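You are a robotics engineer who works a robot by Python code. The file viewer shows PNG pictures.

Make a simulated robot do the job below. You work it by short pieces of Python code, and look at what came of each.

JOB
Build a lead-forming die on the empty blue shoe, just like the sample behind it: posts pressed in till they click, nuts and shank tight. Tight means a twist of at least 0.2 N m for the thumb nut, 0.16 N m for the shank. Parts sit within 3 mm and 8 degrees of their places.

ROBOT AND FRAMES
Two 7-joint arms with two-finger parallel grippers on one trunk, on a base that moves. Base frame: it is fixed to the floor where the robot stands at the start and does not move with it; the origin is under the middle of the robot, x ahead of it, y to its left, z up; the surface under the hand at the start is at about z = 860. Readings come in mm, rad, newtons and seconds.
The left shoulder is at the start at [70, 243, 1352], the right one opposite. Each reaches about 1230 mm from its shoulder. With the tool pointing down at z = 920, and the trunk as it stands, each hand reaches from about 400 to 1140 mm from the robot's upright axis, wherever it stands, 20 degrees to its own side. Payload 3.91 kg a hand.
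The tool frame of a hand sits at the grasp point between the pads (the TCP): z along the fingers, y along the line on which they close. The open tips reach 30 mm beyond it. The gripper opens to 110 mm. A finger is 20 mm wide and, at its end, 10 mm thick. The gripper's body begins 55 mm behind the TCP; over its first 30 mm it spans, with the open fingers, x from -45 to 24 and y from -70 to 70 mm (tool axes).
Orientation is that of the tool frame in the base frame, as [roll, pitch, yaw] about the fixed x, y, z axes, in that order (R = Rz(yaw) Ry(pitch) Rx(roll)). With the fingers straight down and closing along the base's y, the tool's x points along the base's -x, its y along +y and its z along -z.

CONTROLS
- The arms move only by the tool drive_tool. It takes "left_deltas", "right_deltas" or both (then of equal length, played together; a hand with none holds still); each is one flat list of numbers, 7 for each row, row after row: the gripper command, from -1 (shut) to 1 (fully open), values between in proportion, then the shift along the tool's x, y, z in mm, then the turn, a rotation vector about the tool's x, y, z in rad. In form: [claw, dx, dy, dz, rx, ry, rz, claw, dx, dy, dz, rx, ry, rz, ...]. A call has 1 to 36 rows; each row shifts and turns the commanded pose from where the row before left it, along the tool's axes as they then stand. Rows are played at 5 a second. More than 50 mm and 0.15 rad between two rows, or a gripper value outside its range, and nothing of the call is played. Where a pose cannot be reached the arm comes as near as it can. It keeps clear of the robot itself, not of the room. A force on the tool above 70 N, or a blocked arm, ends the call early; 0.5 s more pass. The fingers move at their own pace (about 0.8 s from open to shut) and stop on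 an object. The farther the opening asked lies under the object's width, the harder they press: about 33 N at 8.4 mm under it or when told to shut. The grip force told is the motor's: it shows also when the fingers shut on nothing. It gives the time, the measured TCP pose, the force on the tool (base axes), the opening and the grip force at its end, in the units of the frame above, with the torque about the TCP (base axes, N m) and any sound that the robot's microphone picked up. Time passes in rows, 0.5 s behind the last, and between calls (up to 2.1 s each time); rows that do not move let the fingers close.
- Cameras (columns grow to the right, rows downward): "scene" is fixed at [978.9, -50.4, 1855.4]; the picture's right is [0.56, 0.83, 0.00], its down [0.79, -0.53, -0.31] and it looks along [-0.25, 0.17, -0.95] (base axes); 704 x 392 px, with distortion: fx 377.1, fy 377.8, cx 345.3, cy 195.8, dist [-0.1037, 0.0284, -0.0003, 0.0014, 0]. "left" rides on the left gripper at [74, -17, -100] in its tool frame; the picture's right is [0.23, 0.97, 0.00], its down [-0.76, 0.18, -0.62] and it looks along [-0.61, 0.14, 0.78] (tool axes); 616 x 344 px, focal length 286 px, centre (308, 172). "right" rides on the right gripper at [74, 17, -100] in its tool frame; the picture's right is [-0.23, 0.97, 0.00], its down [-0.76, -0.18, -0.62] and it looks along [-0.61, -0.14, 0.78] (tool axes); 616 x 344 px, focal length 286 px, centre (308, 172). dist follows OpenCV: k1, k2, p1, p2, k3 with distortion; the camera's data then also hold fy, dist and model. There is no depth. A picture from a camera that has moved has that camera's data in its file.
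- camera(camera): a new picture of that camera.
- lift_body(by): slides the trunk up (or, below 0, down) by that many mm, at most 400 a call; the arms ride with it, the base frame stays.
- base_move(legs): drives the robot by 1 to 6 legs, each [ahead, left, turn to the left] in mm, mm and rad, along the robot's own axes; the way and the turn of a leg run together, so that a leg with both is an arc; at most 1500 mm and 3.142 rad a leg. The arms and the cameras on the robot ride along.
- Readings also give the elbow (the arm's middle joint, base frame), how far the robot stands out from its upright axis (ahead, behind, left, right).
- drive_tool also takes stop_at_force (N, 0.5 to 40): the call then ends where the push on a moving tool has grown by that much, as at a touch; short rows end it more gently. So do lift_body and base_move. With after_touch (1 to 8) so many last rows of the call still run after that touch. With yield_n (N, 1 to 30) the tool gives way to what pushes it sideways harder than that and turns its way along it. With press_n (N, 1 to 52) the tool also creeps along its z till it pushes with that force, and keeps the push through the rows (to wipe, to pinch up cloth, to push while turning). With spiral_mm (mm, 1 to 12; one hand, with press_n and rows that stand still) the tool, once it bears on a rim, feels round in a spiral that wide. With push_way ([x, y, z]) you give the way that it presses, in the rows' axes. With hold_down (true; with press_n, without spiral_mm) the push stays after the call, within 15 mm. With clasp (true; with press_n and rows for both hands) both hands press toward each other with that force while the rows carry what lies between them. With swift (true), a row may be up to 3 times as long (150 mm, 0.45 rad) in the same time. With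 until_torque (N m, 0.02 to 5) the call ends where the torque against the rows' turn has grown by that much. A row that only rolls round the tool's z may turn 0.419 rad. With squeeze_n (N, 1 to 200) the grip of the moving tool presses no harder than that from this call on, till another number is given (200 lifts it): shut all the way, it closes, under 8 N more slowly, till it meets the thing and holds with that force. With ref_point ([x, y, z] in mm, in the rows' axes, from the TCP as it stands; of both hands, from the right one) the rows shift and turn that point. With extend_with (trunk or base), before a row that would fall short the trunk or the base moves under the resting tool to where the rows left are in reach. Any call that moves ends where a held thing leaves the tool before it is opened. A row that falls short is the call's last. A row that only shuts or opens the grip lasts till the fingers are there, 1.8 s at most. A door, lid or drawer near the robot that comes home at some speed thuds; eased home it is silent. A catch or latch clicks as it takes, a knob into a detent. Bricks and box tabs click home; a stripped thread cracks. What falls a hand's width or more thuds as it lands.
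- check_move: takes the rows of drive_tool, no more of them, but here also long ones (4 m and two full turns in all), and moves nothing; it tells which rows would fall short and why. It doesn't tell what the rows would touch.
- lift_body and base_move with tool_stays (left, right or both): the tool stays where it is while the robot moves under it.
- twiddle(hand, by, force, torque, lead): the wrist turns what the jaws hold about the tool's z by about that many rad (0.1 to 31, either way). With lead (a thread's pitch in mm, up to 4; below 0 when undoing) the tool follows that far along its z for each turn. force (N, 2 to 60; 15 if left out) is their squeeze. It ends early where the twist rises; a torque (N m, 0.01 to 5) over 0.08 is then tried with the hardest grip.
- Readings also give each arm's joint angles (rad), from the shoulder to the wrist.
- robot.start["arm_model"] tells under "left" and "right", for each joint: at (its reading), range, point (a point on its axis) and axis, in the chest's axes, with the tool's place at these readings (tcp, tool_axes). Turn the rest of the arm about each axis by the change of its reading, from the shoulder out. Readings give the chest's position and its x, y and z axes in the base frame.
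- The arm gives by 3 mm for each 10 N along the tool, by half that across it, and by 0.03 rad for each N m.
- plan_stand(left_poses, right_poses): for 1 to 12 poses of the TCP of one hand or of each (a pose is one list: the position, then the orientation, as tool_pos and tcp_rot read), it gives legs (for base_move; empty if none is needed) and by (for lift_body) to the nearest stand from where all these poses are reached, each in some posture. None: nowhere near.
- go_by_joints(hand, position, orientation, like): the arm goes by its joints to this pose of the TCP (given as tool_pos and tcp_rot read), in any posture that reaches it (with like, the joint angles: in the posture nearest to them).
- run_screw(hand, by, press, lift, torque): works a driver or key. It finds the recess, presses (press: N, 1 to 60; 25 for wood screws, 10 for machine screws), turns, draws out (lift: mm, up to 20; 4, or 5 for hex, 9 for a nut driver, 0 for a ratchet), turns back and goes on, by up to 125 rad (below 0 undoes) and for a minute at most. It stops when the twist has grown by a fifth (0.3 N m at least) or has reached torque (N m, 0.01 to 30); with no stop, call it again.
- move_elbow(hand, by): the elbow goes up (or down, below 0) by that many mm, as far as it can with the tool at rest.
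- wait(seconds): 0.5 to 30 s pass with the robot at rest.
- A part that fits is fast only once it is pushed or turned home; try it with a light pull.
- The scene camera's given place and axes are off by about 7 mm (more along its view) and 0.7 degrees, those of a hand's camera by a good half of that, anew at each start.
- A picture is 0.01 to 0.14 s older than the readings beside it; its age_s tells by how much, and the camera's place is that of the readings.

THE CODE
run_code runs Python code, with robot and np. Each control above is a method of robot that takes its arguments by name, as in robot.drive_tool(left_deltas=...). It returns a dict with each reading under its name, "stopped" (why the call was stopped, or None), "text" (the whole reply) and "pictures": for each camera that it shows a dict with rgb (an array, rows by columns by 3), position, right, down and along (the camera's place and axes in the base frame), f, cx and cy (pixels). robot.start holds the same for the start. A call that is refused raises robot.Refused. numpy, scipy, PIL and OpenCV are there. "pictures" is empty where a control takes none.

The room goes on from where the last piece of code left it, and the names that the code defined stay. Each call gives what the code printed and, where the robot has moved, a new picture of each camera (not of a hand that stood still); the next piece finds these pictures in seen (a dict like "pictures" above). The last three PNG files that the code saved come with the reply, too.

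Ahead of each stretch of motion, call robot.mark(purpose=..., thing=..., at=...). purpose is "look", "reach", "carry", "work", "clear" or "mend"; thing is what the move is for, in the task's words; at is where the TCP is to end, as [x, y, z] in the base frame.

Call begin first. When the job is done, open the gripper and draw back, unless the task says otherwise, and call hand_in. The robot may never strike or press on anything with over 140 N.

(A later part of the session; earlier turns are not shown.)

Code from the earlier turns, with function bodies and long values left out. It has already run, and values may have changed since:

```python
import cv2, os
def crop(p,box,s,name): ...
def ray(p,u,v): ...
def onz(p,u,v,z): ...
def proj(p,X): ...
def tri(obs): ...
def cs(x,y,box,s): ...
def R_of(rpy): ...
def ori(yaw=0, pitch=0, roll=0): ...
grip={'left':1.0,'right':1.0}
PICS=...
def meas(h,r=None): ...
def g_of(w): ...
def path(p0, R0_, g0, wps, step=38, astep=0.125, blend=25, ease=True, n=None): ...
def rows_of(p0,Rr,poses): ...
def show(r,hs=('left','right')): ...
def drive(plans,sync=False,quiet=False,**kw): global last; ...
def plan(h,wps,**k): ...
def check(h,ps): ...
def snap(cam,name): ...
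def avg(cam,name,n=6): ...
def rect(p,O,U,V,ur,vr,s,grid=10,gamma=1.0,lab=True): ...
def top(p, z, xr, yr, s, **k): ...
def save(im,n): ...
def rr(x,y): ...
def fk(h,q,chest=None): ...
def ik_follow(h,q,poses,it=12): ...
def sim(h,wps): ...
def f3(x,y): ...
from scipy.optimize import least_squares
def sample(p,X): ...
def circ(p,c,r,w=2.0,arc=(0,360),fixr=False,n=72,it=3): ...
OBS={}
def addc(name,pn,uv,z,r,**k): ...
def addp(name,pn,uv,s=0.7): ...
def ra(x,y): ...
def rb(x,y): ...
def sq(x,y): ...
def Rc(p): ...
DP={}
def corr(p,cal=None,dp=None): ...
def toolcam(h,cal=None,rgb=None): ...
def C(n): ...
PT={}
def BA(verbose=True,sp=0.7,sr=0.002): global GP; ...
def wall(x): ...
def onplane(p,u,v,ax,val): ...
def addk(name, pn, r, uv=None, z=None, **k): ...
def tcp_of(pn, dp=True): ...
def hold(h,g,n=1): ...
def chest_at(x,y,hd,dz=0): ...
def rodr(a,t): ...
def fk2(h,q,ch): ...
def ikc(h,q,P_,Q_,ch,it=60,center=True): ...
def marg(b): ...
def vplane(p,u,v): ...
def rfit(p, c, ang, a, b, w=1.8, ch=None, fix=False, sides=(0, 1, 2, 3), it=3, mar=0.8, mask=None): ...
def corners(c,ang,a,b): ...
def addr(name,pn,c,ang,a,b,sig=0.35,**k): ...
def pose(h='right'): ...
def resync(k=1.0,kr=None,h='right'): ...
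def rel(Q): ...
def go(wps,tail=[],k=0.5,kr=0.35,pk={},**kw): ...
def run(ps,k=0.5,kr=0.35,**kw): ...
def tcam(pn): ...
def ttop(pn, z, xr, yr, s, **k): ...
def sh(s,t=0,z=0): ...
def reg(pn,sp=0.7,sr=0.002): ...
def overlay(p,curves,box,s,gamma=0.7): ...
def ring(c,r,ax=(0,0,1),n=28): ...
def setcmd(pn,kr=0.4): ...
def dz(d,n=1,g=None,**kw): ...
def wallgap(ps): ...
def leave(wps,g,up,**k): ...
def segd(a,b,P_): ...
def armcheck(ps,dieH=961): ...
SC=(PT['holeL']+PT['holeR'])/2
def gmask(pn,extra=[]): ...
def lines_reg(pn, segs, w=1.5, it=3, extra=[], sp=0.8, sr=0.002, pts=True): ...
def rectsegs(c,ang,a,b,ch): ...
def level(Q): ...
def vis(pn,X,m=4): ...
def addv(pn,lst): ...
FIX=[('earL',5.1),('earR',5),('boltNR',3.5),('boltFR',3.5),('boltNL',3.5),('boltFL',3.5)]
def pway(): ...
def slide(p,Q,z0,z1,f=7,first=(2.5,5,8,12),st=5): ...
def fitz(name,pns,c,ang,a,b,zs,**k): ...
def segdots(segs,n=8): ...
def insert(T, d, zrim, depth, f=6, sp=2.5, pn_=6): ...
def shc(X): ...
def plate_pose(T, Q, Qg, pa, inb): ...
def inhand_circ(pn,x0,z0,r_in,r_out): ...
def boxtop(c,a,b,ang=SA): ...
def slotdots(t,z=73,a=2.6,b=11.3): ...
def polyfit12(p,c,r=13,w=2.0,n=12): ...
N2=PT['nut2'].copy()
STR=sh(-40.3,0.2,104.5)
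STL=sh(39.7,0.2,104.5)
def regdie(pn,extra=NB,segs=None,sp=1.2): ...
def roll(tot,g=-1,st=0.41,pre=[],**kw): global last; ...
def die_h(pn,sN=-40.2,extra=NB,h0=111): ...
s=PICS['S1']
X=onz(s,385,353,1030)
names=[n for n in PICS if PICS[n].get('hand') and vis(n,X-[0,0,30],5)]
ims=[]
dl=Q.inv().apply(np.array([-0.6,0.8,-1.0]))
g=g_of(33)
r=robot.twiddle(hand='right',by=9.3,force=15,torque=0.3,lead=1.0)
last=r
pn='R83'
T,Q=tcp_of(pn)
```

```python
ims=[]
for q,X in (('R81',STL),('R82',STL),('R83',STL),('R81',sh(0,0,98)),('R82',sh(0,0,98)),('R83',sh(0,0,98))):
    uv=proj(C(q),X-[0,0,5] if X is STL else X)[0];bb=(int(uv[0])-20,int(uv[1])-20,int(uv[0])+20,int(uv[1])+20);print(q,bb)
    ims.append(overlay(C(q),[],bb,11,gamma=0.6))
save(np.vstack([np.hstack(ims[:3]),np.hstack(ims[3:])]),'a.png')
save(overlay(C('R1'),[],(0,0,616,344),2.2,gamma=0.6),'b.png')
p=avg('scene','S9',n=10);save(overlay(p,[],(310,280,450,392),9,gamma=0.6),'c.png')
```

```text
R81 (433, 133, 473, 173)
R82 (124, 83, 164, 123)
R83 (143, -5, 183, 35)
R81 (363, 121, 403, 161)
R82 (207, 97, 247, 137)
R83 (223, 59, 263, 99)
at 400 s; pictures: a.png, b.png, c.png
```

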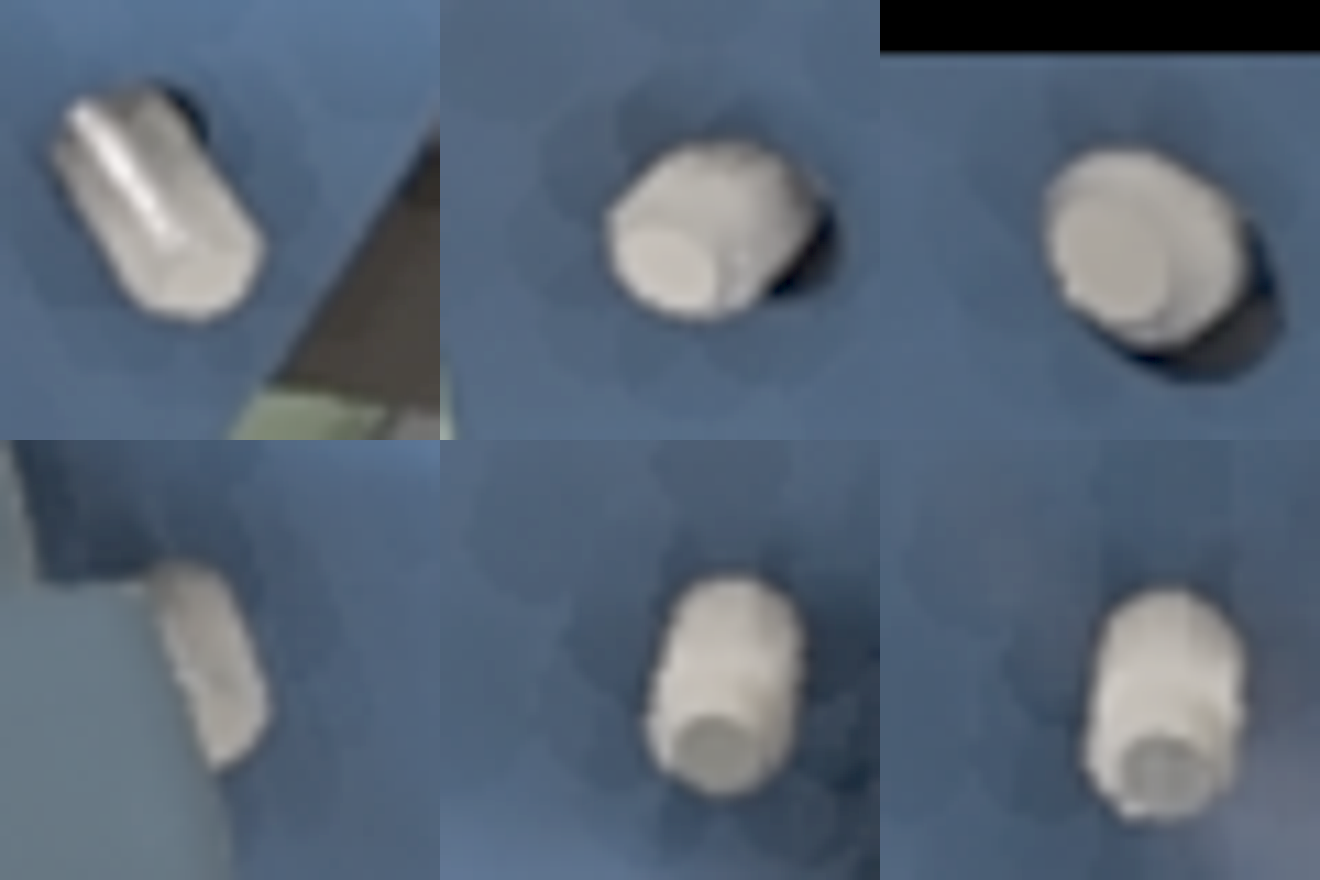

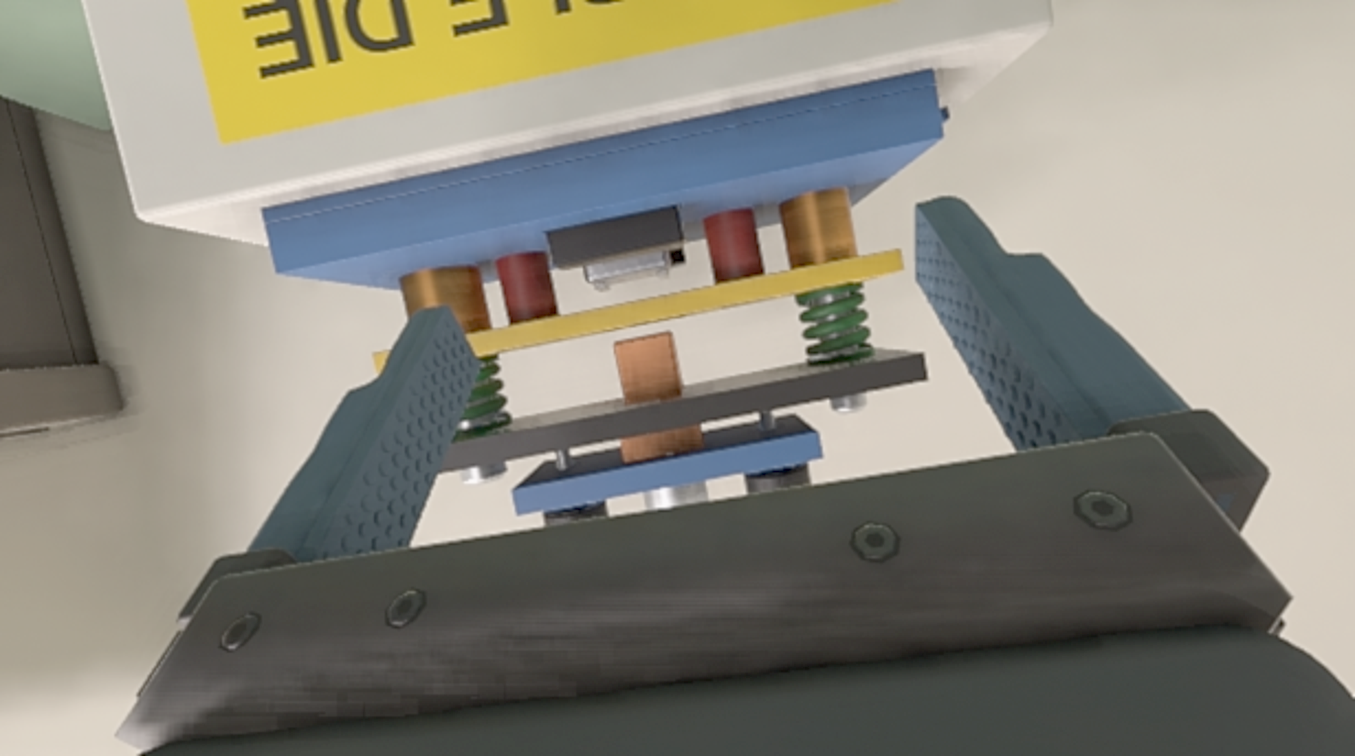

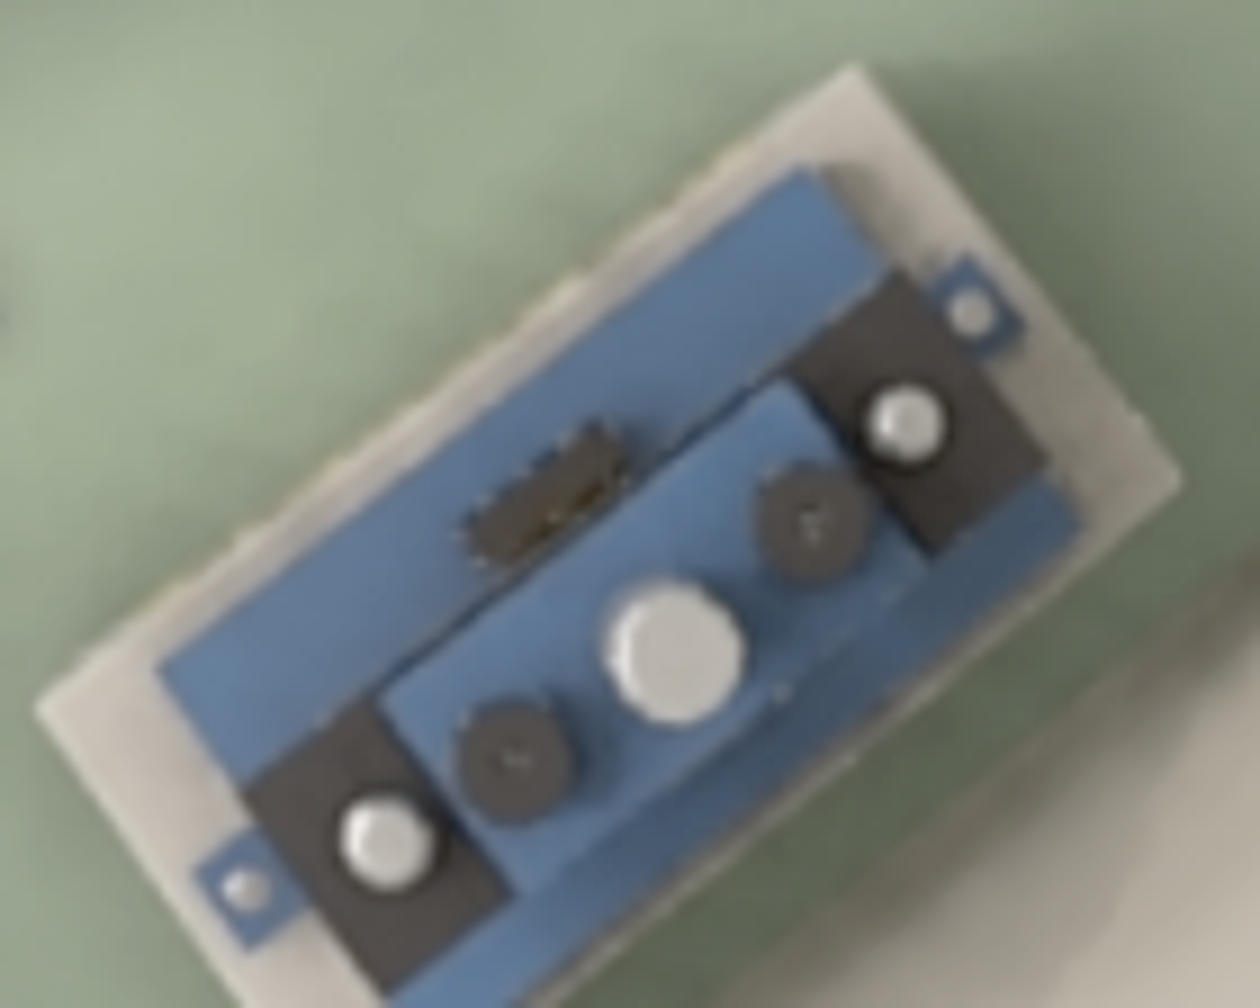

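```python
save(overlay(C('R1'),[],(225,180,385,245),8.5,gamma=0.5),'a.png')
ims=[]
for q,k in (('R10','nut1'),('R12','nut1'),('R21','nut1'),('R42','nut1'),('R42','nut2'),('R51','nut2'),('R42','shank'),('R51','shank')):
    c0=PT[k];uv=proj(C(q),c0-[0,0,8 if k!='shank' else 20])[0];h=36 if k!='shank' else 55;bb=(int(uv[0])-h,int(uv[1])-h,int(uv[0])+h,int(uv[1])+h)
    v=C(q)['position']-c0;an=np.degrees(np.arctan2(np.hypot(v[0],v[1]),v[2]))
    im=overlay(C(q),[ring(c0-[0,0,z],12.3,n=16) for z in ((10,16) if k!='shank' else (43,))],bb,170/h,gamma=0.5).copy();cv2.putText(im,'%s %s %.0f'%(q,k,an),(4,16),0,0.55,(255,255,0),1);ims.append(im[:338,:338])
save(np.vstack([np.hstack(ims[:4]),np.hstack(ims[4:])]),'b.png')
```

```text
at 400 s; pictures: a.png, b.png
```

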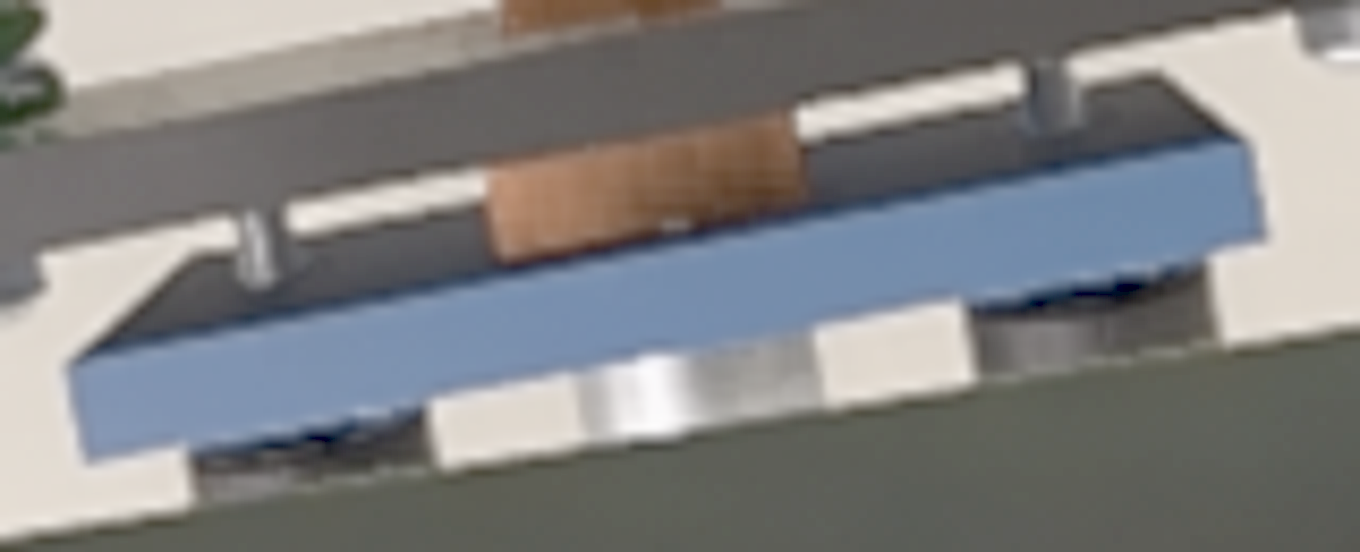

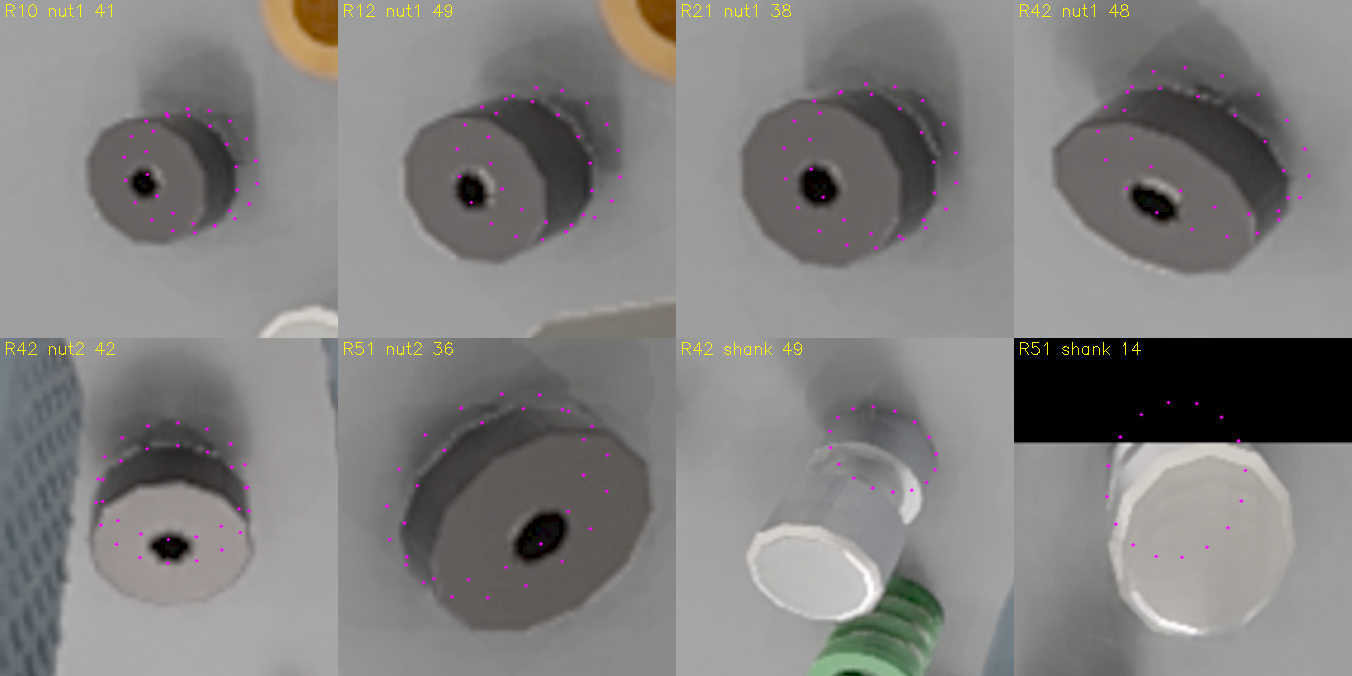

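```python
def vert(pn,ub,ut,zb):
    p=C(pn);B=onz(p,*ub,zb);hs=np.linspace(0,20,201);uv=proj(p,B+hs[:,None]*[0,0,1]);i=np.argmin(np.linalg.norm(uv-ut,axis=1));return shc(B),hs[i].round(1),np.linalg.norm(uv[i]-ut).round(2)
for q,bb,ub,ut in (('R81',(433,133),(112,130),(208,280)),('R82',(124,83),(752-440,200),(668-440,270)),('R82',(207,97),(740-440,640-440),(716-440,752-440)),('R83',(223,59),(1172-880,660-440),(1165-880,772-440))):
    print(q,vert(q,cs(*ub,bb,11),np.array(cs(*ut,bb,11)),SC[2]+92))
ims=[]
for q in ('R82','R83'):
    ims.append(overlay(C(q),[],(30,0,440,200),3.2,gamma=0.55))
save(np.vstack(ims),'a.png')
```

```text
R81 (array([ 3.596e+01, -5.000e-02,  9.200e+01]), np.float64(12.9), np.float64(0.09))
R82 (array([39.57, -1.85, 92.  ]), np.float64(8.1), np.float64(1.03))
R82 (array([-1.98, -0.88, 92.  ]), np.float64(10.2), np.float64(1.92))
R83 (array([-2.32, -0.41, 92.  ]), np.float64(11.3), np.float64(3.28))
at 400 s; pictures: a.png
```

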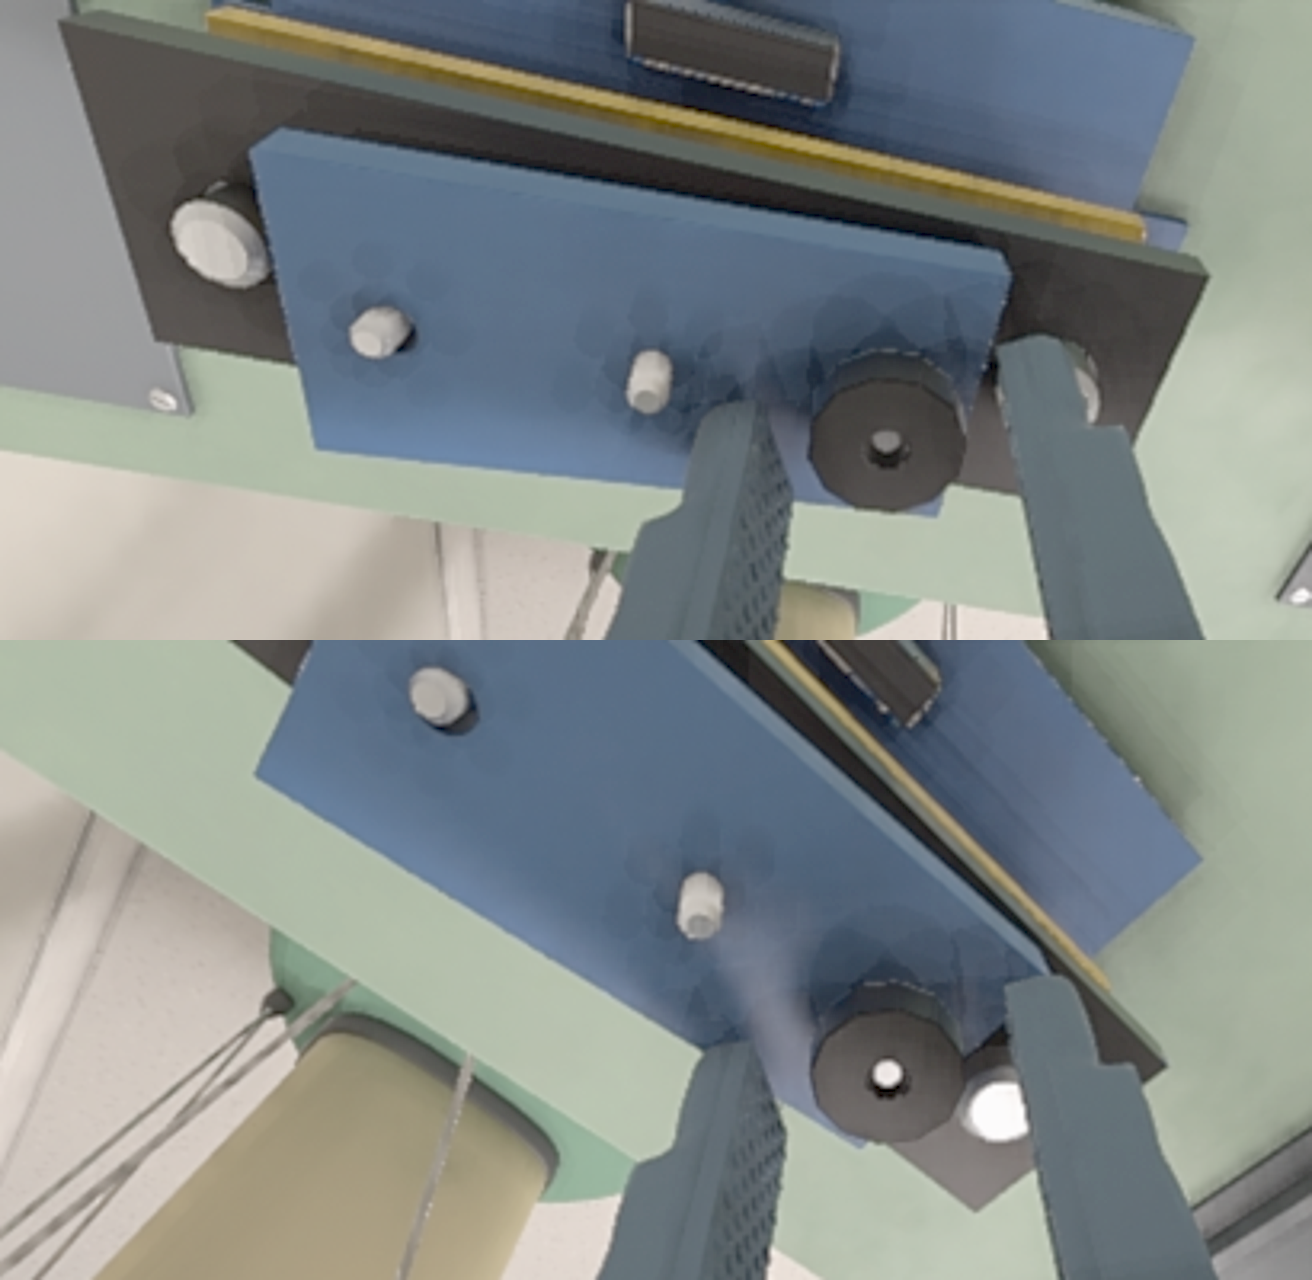

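```python
def capfit(pn,fixed,capc,show_=True):
    # fixed: [(X,uv)], capc: [((s,t,h above underside),uv)]; unknown camera offset, cap shift, turn and tilt about the heads' end
    def cp(x,L):
        L=np.array(L,float);th=x[9];piv=-15.2 if th>0 else 15.2;s=L[:,0]+x[6]-piv;t=L[:,1]+x[7]+x[8]*L[:,0];s=s-x[8]*L[:,1]
        return np.array([sh(piv+a*np.cos(th)-h*np.sin(th),b,82.2+x[10]+a*np.sin(th)+h*np.cos(th)) for a,b,h in zip(s,t,L[:,2])])
    def f(x):
        q=corr(PICS[pn],dp=x[:6])
        return np.r_[(proj(q,[a for a,b in fixed])-[b for a,b in fixed]).ravel()/0.5,(proj(q,cp(x,[a for a,b in capc]))-[b for a,b in capc]).ravel()/0.5,x[:6]/[1.5,1.5,1.5,.003,.003,.003],x[6:9]/[0.8,0.8,0.015],x[10]/0.3]
    s=least_squares(f,np.r_[np.zeros(9),0.02,0],x_scale=[1,1,1,.003,.003,.003,1,1,.01,.01,1],loss='soft_l1');x=s.x;DP[pn]=x[:6]
    print(pn,'tilt deg',np.degrees(x[9]).round(2),'shift',x[6:8].round(2),'dz',x[10].round(2),'rms',np.sqrt(np.mean(s.fun**2)).round(2),'TCP',tcp_of(pn)[0].round(2));return x
bx=(30,0)
PL=lambda s,t:sh(s,t,72.2)
x82=capfit('R82',[(PL(93.5,27),cs(62,24,bx,3.2)),(PL(-93.5,27),cs(1208,275,bx,3.2)),(PL(93.5,-27),cs(156,342,bx,3.2)),(PT['shoeFR'],cs(1192,38,bx,3.2)),(PT['boltNR'],cs(161,400,bx,3.2)),(PT['rkNL'],cs(1300,597,bx,3.2)),(STL,cs(668-440,270,(124,83),11))],
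  [((54.7,25,10),cs(252,151,bx,3.2)),((-54.7,25,10),cs(1010,274,bx,3.2)),((54.7,-25,10),cs(315,450,bx,3.2)),((-54.7,-25,10),cs(937,517,bx,3.2)),((0,0,21.3),cs(716-440,752-440,(207,97),11))])
x83=capfit('R83',[(PL(-93.5,27),cs(1166,426,bx,3.2)),(PL(-93.5,-27),cs(976,572,bx,3.2)),(PT['shoeFR'],cs(1202,219,bx,3.2)),(PT['rkFL'],(573.5,72)),(PT['rkNL'],(350.5,218)),(STL,cs(1112-880,258,(143,-5),11)),(STR,cs(452,495,(275,100),14))],
  [((54.7,-25,10),cs(255,134,bx,3.2)),((-54.7,-25,10),cs(863,508,bx,3.2)),((0,0,21.3),cs(1165-880,772-440,(223,59),11))])
save(overlay(C('R81'),boxtop(sh(-0.5,-0.5,92.2),25,54.7)+boxtop(PL(0,0),27,93.5),(200,20,550,200),3.8,gamma=0.55),'a.png')
```

```text
R82 tilt deg 5.57 shift [ 0.17 -0.21] dz 0.02 rms 0.94 TCP [ 748.75   28.8  1008.62]
R83 tilt deg 8.05 shift [0.36 0.43] dz 0.04 rms 1.1 TCP [ 748.57   28.97 1010.29]
at 400 s; pictures: a.png
```

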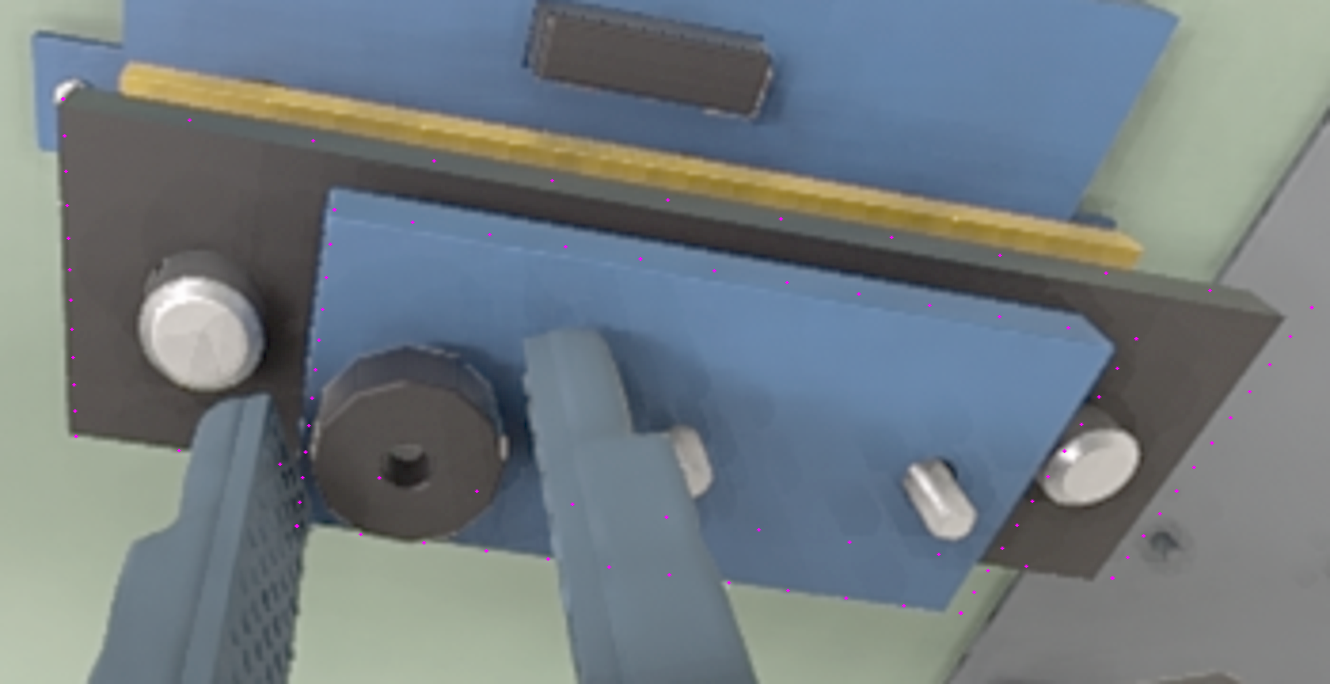

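```python
bx=(200,20)
x81=capfit('R81',[(PL(-93.5,-27),cs(57,107,bx,3.8)),(PL(-93.5,27),cs(70,434,bx,3.8)),(PL(93.5,-27),cs(1283,317,bx,3.8)),(PL(93.5,27),cs(1094,580,bx,3.8)),(PT['shoeNL'],cs(1180,16,bx,3.8)),(STL,cs(208,280,(433,133),11)),(PT['rkFL'],(129.5,173.5))],
  [((-54.7,-25,10),cs(327,216,bx,3.8)),((54.7,-25,10),cs(1114,349,bx,3.8)),((54.7,25,10),cs(945,611,bx,3.8))])
save(overlay(C('R81'),boxtop(sh(-0.2,-0.3,92.2),25,54.7)+boxtop(PL(0,0),27,93.5),(200,20,550,200),3.8,gamma=0.55),'a.png')
for q in('R81','R82','R83'):
    p=C(q);cam=shc(p['position'])
    c_,r2,e=circ(p,sh(-40.2,0.1,108),12.3,w=1.6);s=shc(c_);f=np.linalg.norm(np.array([-40.1,0.1])-cam[:2])/np.linalg.norm(s[:2]-cam[:2]);print(q,'nut top',round(cam[2]-(cam[2]-108)*f,2),s,round(r2,2))
```

```text
R81 tilt deg 0.26 shift [ 0.14 -0.37] dz -0.02 rms 0.94 TCP [ 747.6    29.81 1007.13]
R81 nut top 108.16 [-39.99   0.19 108.  ] 12.75
R82 nut top 107.11 [-40.08   0.67 108.  ] 12.53
R83 nut top 106.8 [-39.74   0.79 108.  ] 12.54
at 400 s; pictures: a.png
```

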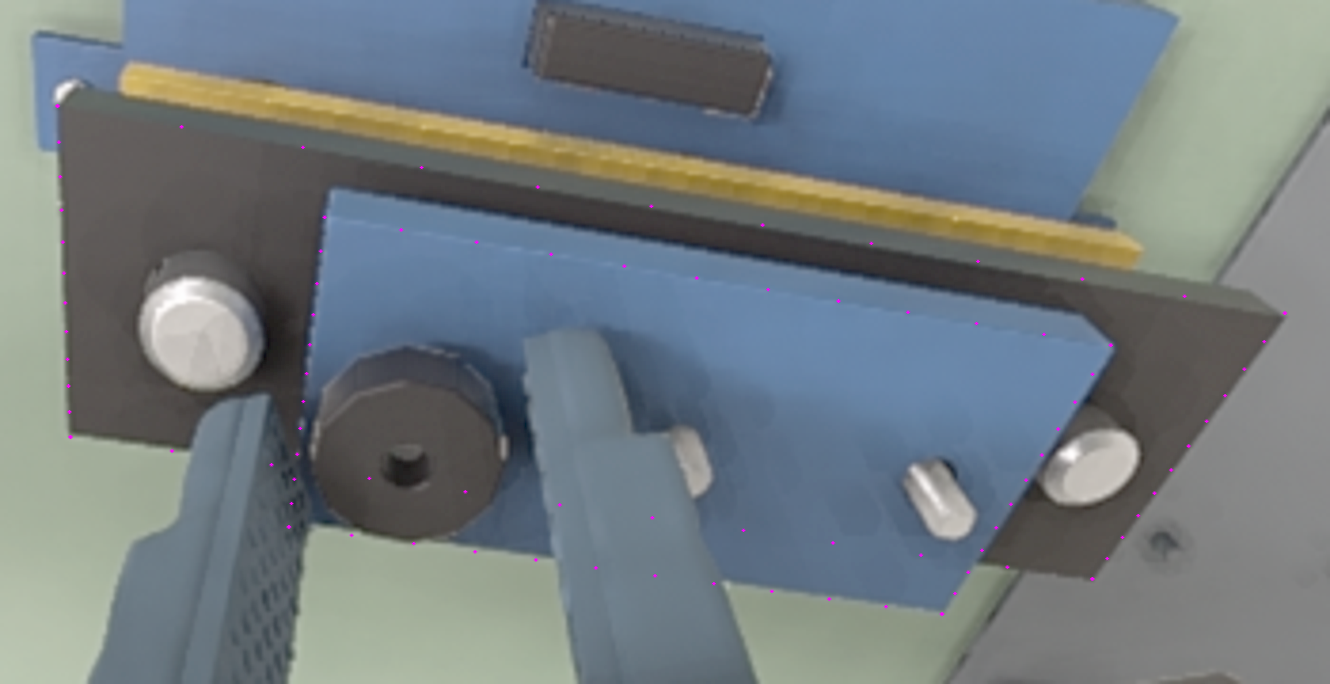

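```python
def turnrows(tot,g,st=0.41):
    n=int(np.ceil(abs(tot)/st+0.55));w=np.ones(n);w[-1]=0.45
    return sum([[g,0,0,0,0,0,tot*x/w.sum()] for x in w],[])
still=lambda g:[g,0,0,0,0,0,0]
def raw(rows,**kw):
    global last
    r=robot.drive_tool(right_deltas=[float(v) for v in rows],**kw);last=r;grip['right']=rows[-7];resync()
    print('pos',r['right_tool_pos'],'F',r['right_ft_force'],'M',r['right_moment'],'w',r['right_width'],'gf',r['right_grip_force'],'elb',r['right_elbow'],'q7',r['right_joint angles'][6],'t',r['clock'],r['stopped'] or '',
          ' / '.join(l for l in r['text'].split('\n') if not l.startswith(('clock','left_','right_','trunk','robot x','stands out','chest','right joints','stopped'))));return r
GS,GO=g_of(19.5),g_of(32)
T,Q=tcp_of('R83');dl=Q.inv().apply(np.array([-0.4,0.2,-3.8]))
robot.mark(purpose='mend',thing='first thumb nut',at=[748.2,29.0,1006.5])
r=raw([GO,dl[0],dl[1],dl[2],0,0,0]+still(GO)+still(GS)+turnrows(-3.1,GS))
for i in range(3):
    if r['stopped'] or r['right_elbow'][2]<1100: break
    r=raw(still(GO)+turnrows(4.7,GO)+still(GO)+still(GS)+turnrows(-4.7,GS))
pn='R84';p=avg('right',pn);T,Q=tcp_of(pn);print(T,rel(Q));save(overlay(C(pn),[],(200,0,550,200),3.8,gamma=0.55),'a.png')
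```

```text
pos [747.2, 28.4, 1007.5] F [-1.3, 0.2, 1.8] M [-0.03, 0.0, -0.02] w 25.0 gf 19.4 elb [707.1, -469.1, 1269.2] q7 -2.566 t 403.3  
pos [747.5, 28.4, 1006.2] F [-0.5, 0.7, 0.0] M [0.07, 0.1, -0.01] w 24.2 gf 18.5 elb [710.4, -460.8, 1289.5] q7 -2.557 t 410.3  
pos [747.3, 28.1, 1006.4] F [1.5, -2.3, 1.2] M [-0.03, -0.09, -0.05] w 23.6 gf 16.3 elb [710.8, -462.9, 1296.2] q7 -2.559 t 417.1  
pos [746.9, 28.3, 1007.0] F [-0.6, -0.9, 4.5] M [0.08, 0.08, -0.03] w 23.6 gf 16.2 elb [713.7, -459.9, 1300.9] q7 -2.555 t 424.3  
[ 745.43580939   27.75961159 1007.05615025] [-0.49 -0.16 58.61]
at 424 s; pictures: scene, right, a.png
```

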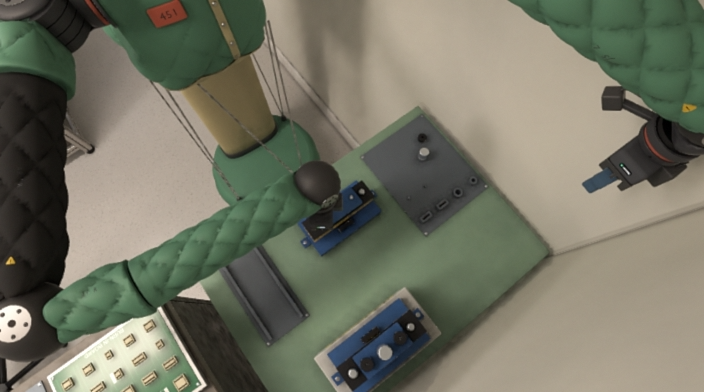

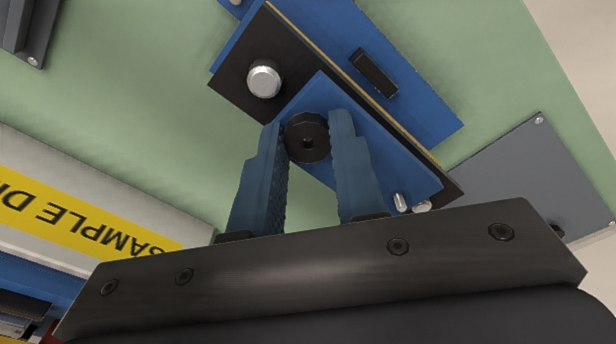

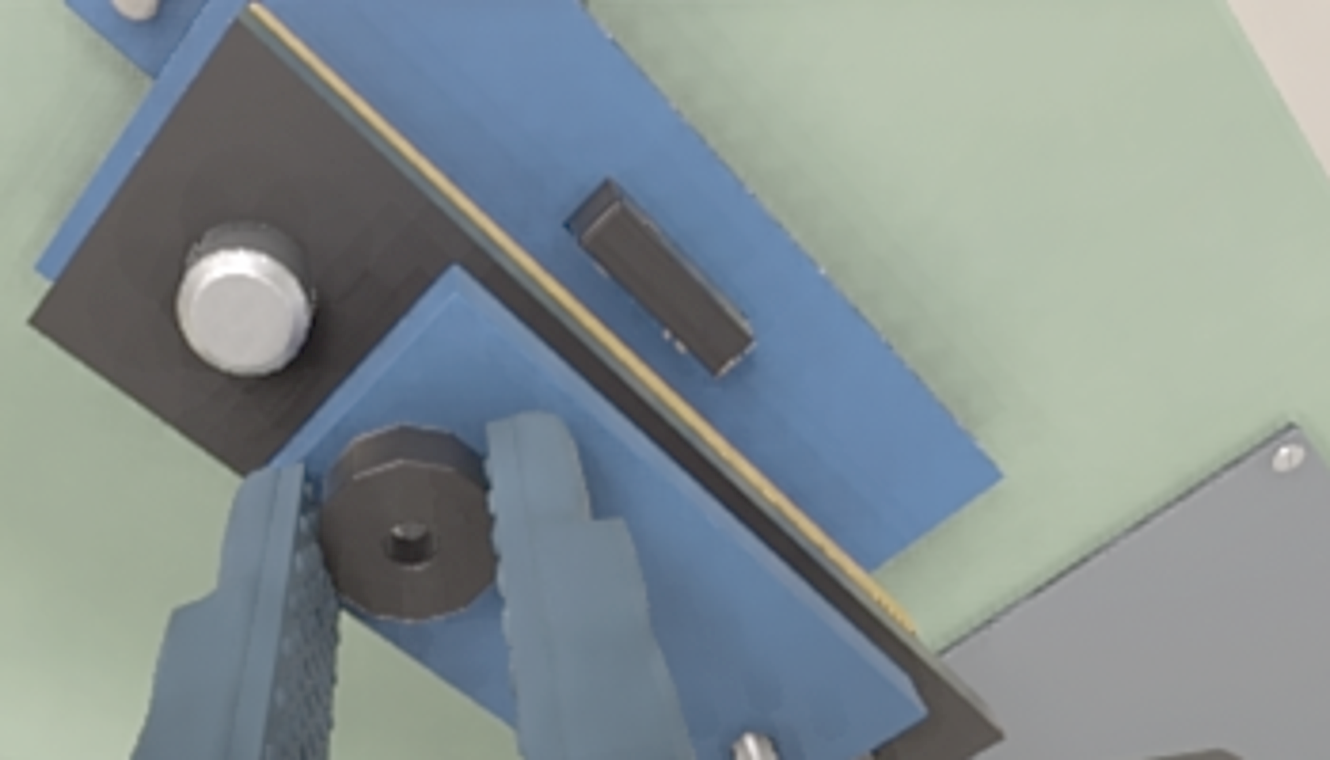

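```python
bx=(200,0)
addv('R84',[('boltNR',3.5),('rkFL',3.5),('earR',5)])
fx=[(PT[k[0]],OBS[k][0]) for k in OBS if k[1]=='R84'];print(len(fx))
x84=capfit('R84',fx+[(PL(-93.5,-27),cs(238,19,bx,3.8)),(PL(-93.5,27),cs(27,322,bx,3.8)),(PL(93.5,-27),cs(1004,737,bx,3.8)),(PT['shoeNL'],cs(1004,477,bx,3.8)),(PT['shoeFR'],cs(34,268,bx,3.8))],
  [((-54.7,-25,10),cs(462,291,bx,3.8)),((54.7,-25,10),cs(929,713,bx,3.8)),((-54.7,-25,0),cs(456,264,bx,3.8))])
save(overlay(C('R84'),boxtop(sh(-0.2,-0.3,92.2),25,54.7)+boxtop(PL(0,0),27,93.5)+[ring(sh(39.8,0,92.2),3),ring(sh(39.8,0,104.7),2.2)],(290,55,480,225),7,gamma=0.55),'a.png')
ims=[overlay(C(q),[],(285,120,330,165),14,gamma=0.4) for q in('R81','R84')];save(np.hstack(ims),'b.png')
```

```text
2
R84 tilt deg -0.34 shift [ 0.36 -0.12] dz 0.04 rms 1.01 TCP [ 747.35   28.7  1007.32]
at 424 s; pictures: a.png, b.png
```

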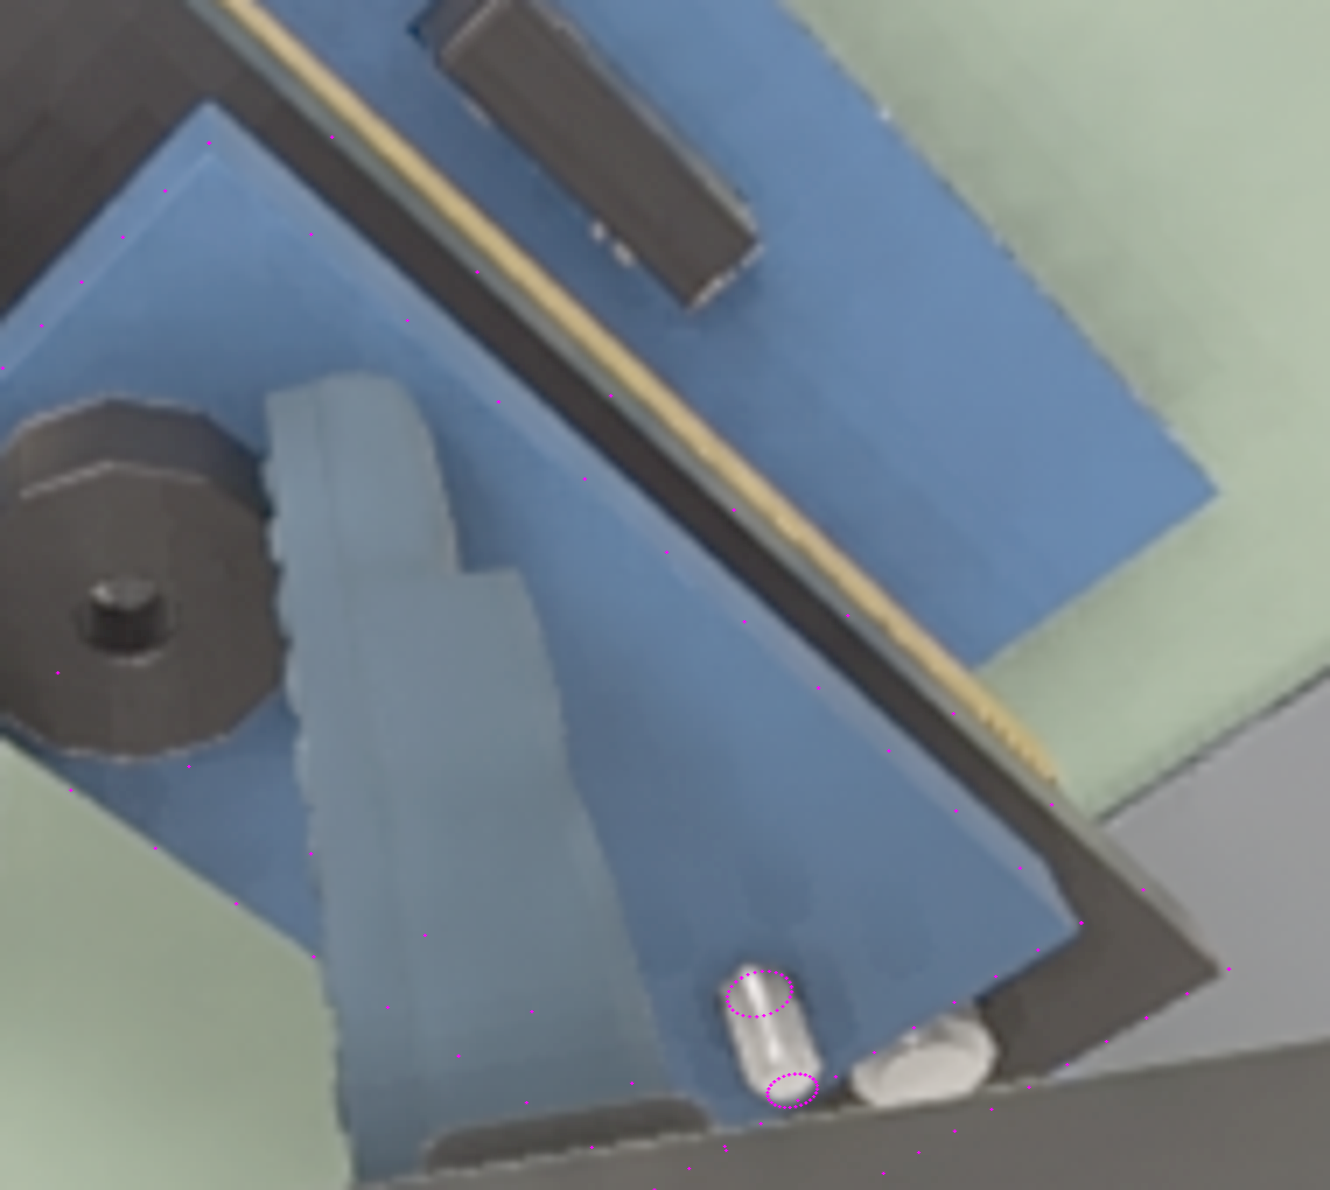

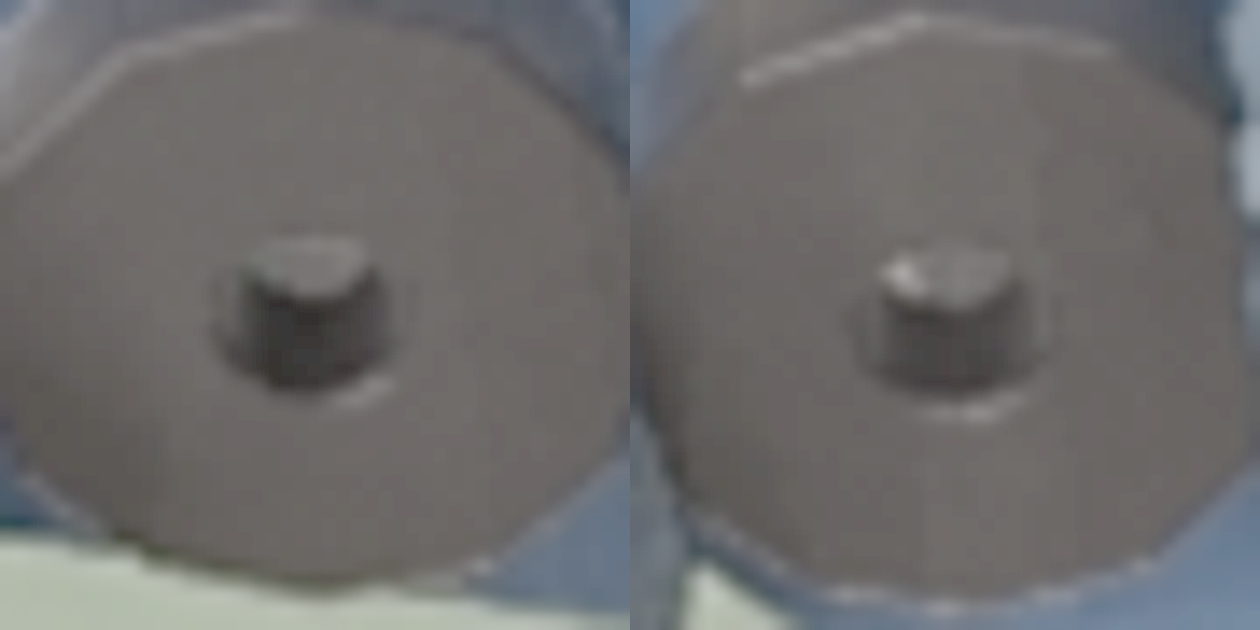

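```python
N1=PT['nut1'].copy()
ims=[(255*(top(C(q),878.9,(N1[0]-18,N1[0]+18),(N1[1]-18,N1[1]+18),14)/255.)**0.5).astype(np.uint8) for q in('R21','R22')];save(np.hstack(ims),'a.png')
def flats(p,c,r=12.3):
    a,re,g=polyfit12(p,c,r,w=1.6);cc,r2,e=circ(p,c,r,w=1.6);a,re,g=polyfit12(p,cc,r2,w=1.3)
    w=np.minimum(g/np.median(g),1);z=(w*(re-np.median(re)).clip(-.5,.5)*np.exp(12j*a)).sum()/w.sum();return round((np.degrees(np.angle(z))/12+15)%30,1),round(abs(z),3)
for q in('R10','R12','R21','R22'): print(q,flats(C(q),N1))
print('check nut2',flats(C('R61'),N2),'shank',[flats(C(q),PT['shank'],12.8) for q in('R51','R52','R26','R42')])
```

```text
R10 (np.float64(17.4), np.float64(0.064))
R12 (np.float64(16.1), np.float64(0.058))
R21 (np.float64(17.0), np.float64(0.07))
R22 (np.float64(17.5), np.float64(0.072))
check nut2 (np.float64(19.6), np.float64(0.07)) shank [(np.float64(6.3), np.float64(0.053)), (np.float64(5.7), np.float64(0.08)), (np.float64(9.4), np.float64(0.071)), (np.float64(6.7), np.float64(0.095))]
at 424 s; pictures: a.png
```

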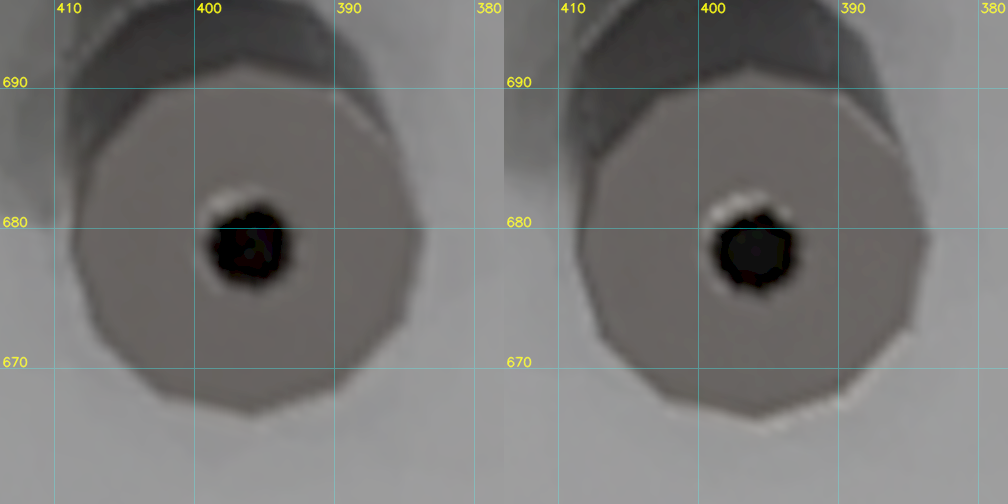

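```python
N1=np.array([678.8,396.1,878.9]);QN=ori(47)
pre=N1+[0,0,21.3+36]
o,ps=leave([(np.array([712,215,1028.]),ori(53),g_of(38)),(pre+[5,-30,45],QN,g_of(38)),(pre,QN,g_of(38))],g_of(33),26,step=40,blend=13,astep=0.13)
check('right',o+ps);armcheck(ps);print('wall',wallgap(ps),wallgap([(N1+[0,0,21],QN,0)]))
for p,q,g in ps: print(p.round(0),rel(q)[2],end=' | ')
oo=ik_follow('right',last['right_joint angles'],ps,it=6);print([round(x[0][6],2) for x in oo])
```

```text
14 rows: every row is in reach
axis gap to cabinet/die [278. 214.] end elbow [ 725.  -92. 1223.] q [ 1.33 -0.21 -1.79  1.48 -1.79  1.39 -2.22]
wall 13.556258024863894 13.556258024863894
[ 745.   29. 1026.] 58.61 | [ 740.   59. 1032.] 57.68 | [ 733.   95. 1031.] 56.59 | [ 727.  131. 1030.] 55.5 | [ 720.  168. 1029.] 54.41 | [ 714.  204. 1028.] 53.32 | [ 707.  240. 1020.] 52.02 | [ 701.  274. 1010.] 50.64 | [694. 309. 999.] 49.26 | [688. 344. 988.] 47.87 | [683. 374. 970.] 47.0 | [680. 389. 947.] 47.0 | [679. 396. 936.] 47.0 | [np.float64(-2.58), np.float64(-2.53), np.float64(-2.47), np.float64(-2.42), np.float64(-2.38), np.float64(-2.34), np.float64(-2.3), np.float64(-2.27), np.float64(-2.24), np.float64(-2.22), np.float64(-2.21), np.float64(-2.22), np.float64(-2.22)]
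at 424 s; pictures: scene
```

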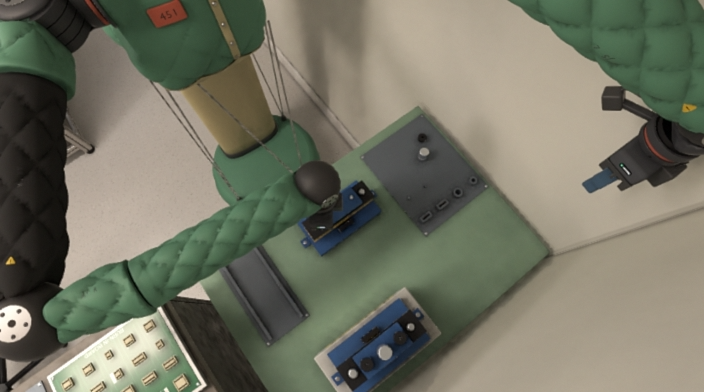

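```python
QN=ori(77)
o,ps=leave([(np.array([712,215,1030.]),ori(68),g_of(38)),(pre+[5,-30,45],QN,g_of(38)),(pre,QN,g_of(38))],g_of(33),32,step=40,blend=11,astep=0.13)
print('wall',wallgap(ps),[p.round(0) for p,q,g in ps[:3]]);check('right',o+ps)
robot.mark(purpose='clear',thing='first thumb nut',at=[float(v) for v in ps[0][0]])
run(o,k=0,kr=0)
robot.mark(purpose='reach',thing='second thumb nut',at=[float(v) for v in pre])
r=run(ps,k=0.5)
pn='R85';p=avg('right',pn);addv(pn,FIX);T,Q=reg(pn,sp=1) if any(k[1]==pn for k in OBS) else tcp_of(pn)
p=C(pn)
save(overlay(p,[ring(N1,12.5),ring(N1,3.3),ring(PT['shank'],13)]+[ring(PT[k],3.5) for k in('boltNL','boltFL')],(0,0,616,344),2.2),'a.png')
print(circ(p,N1,12.3,w=1.8),circ(p,N1,3.1,w=1.6))
```

```text
wall 26.417769582866924 [array([ 745.,   28., 1028.]), array([ 741.,   54., 1038.]), array([ 734.,   91., 1036.])]
14 rows: every row is in reach
TCP [ 746.61   27.61 1006.37] rot [-0.45 -0.18 58.8 ] err [ 1.17 -0.15 -0.69] [0.04 0.02 0.2 ]
right pos [ 747.5   27.  1007.3] rel.rot [-0.38 -0.11 58.65] F [0.3, 0.1, 0.0] M [0.01, 0.0, 0.01] w 33.7 gf 0.1 elb [710.8, -463.6, 1302.6] q [1.478, 0.483, -1.778, 2.059, -1.784, 1.393, -2.56]
t 425.2 chest [164.9, -0.8, 1353.9] stopped: None | right joints allow a turn about the tool's z of: [5.76, -0.349]
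TCP [682.11 396.55 937.07] rot [-6.000e-02 -1.200e-01  7.662e+01] err [3.31 0.45 0.87] [ 0.1  -0.08 -0.38]
right pos [681.7 396.7 936.6] rel.rot [-1.500e-01 -6.000e-02  7.664e+01] F [-0.7, 0.2, 0.7] M [0.02, 0.0, 0.0] w 37.6 gf 0.0 elb [726.6, -91.6, 1240.3] q [1.365, -0.215, -1.805, 1.506, -1.777, 1.372, -2.712]
t 428.8 chest [164.2, 3.6, 1354.5] stopped: None | right joints allow a turn about the tool's z of: [5.934, -0.175]
reg R85 1 dp [0.8  0.77 0.31] [ 0.01 -0.01 -0.02] rms 0.04 TCP [682.92 397.32 937.39] [-6.000e-02 -1.400e-01  7.661e+01]
(array([678.54393995, 395.60782289, 878.9       ]), np.float64(12.649573016059684), 0.22510172776070334) (array([678.68552234, 395.73560189, 878.9       ]), np.float64(3.0521947503775406), 0.10717796517437668)
at 429 s; pictures: scene, right, a.png
```

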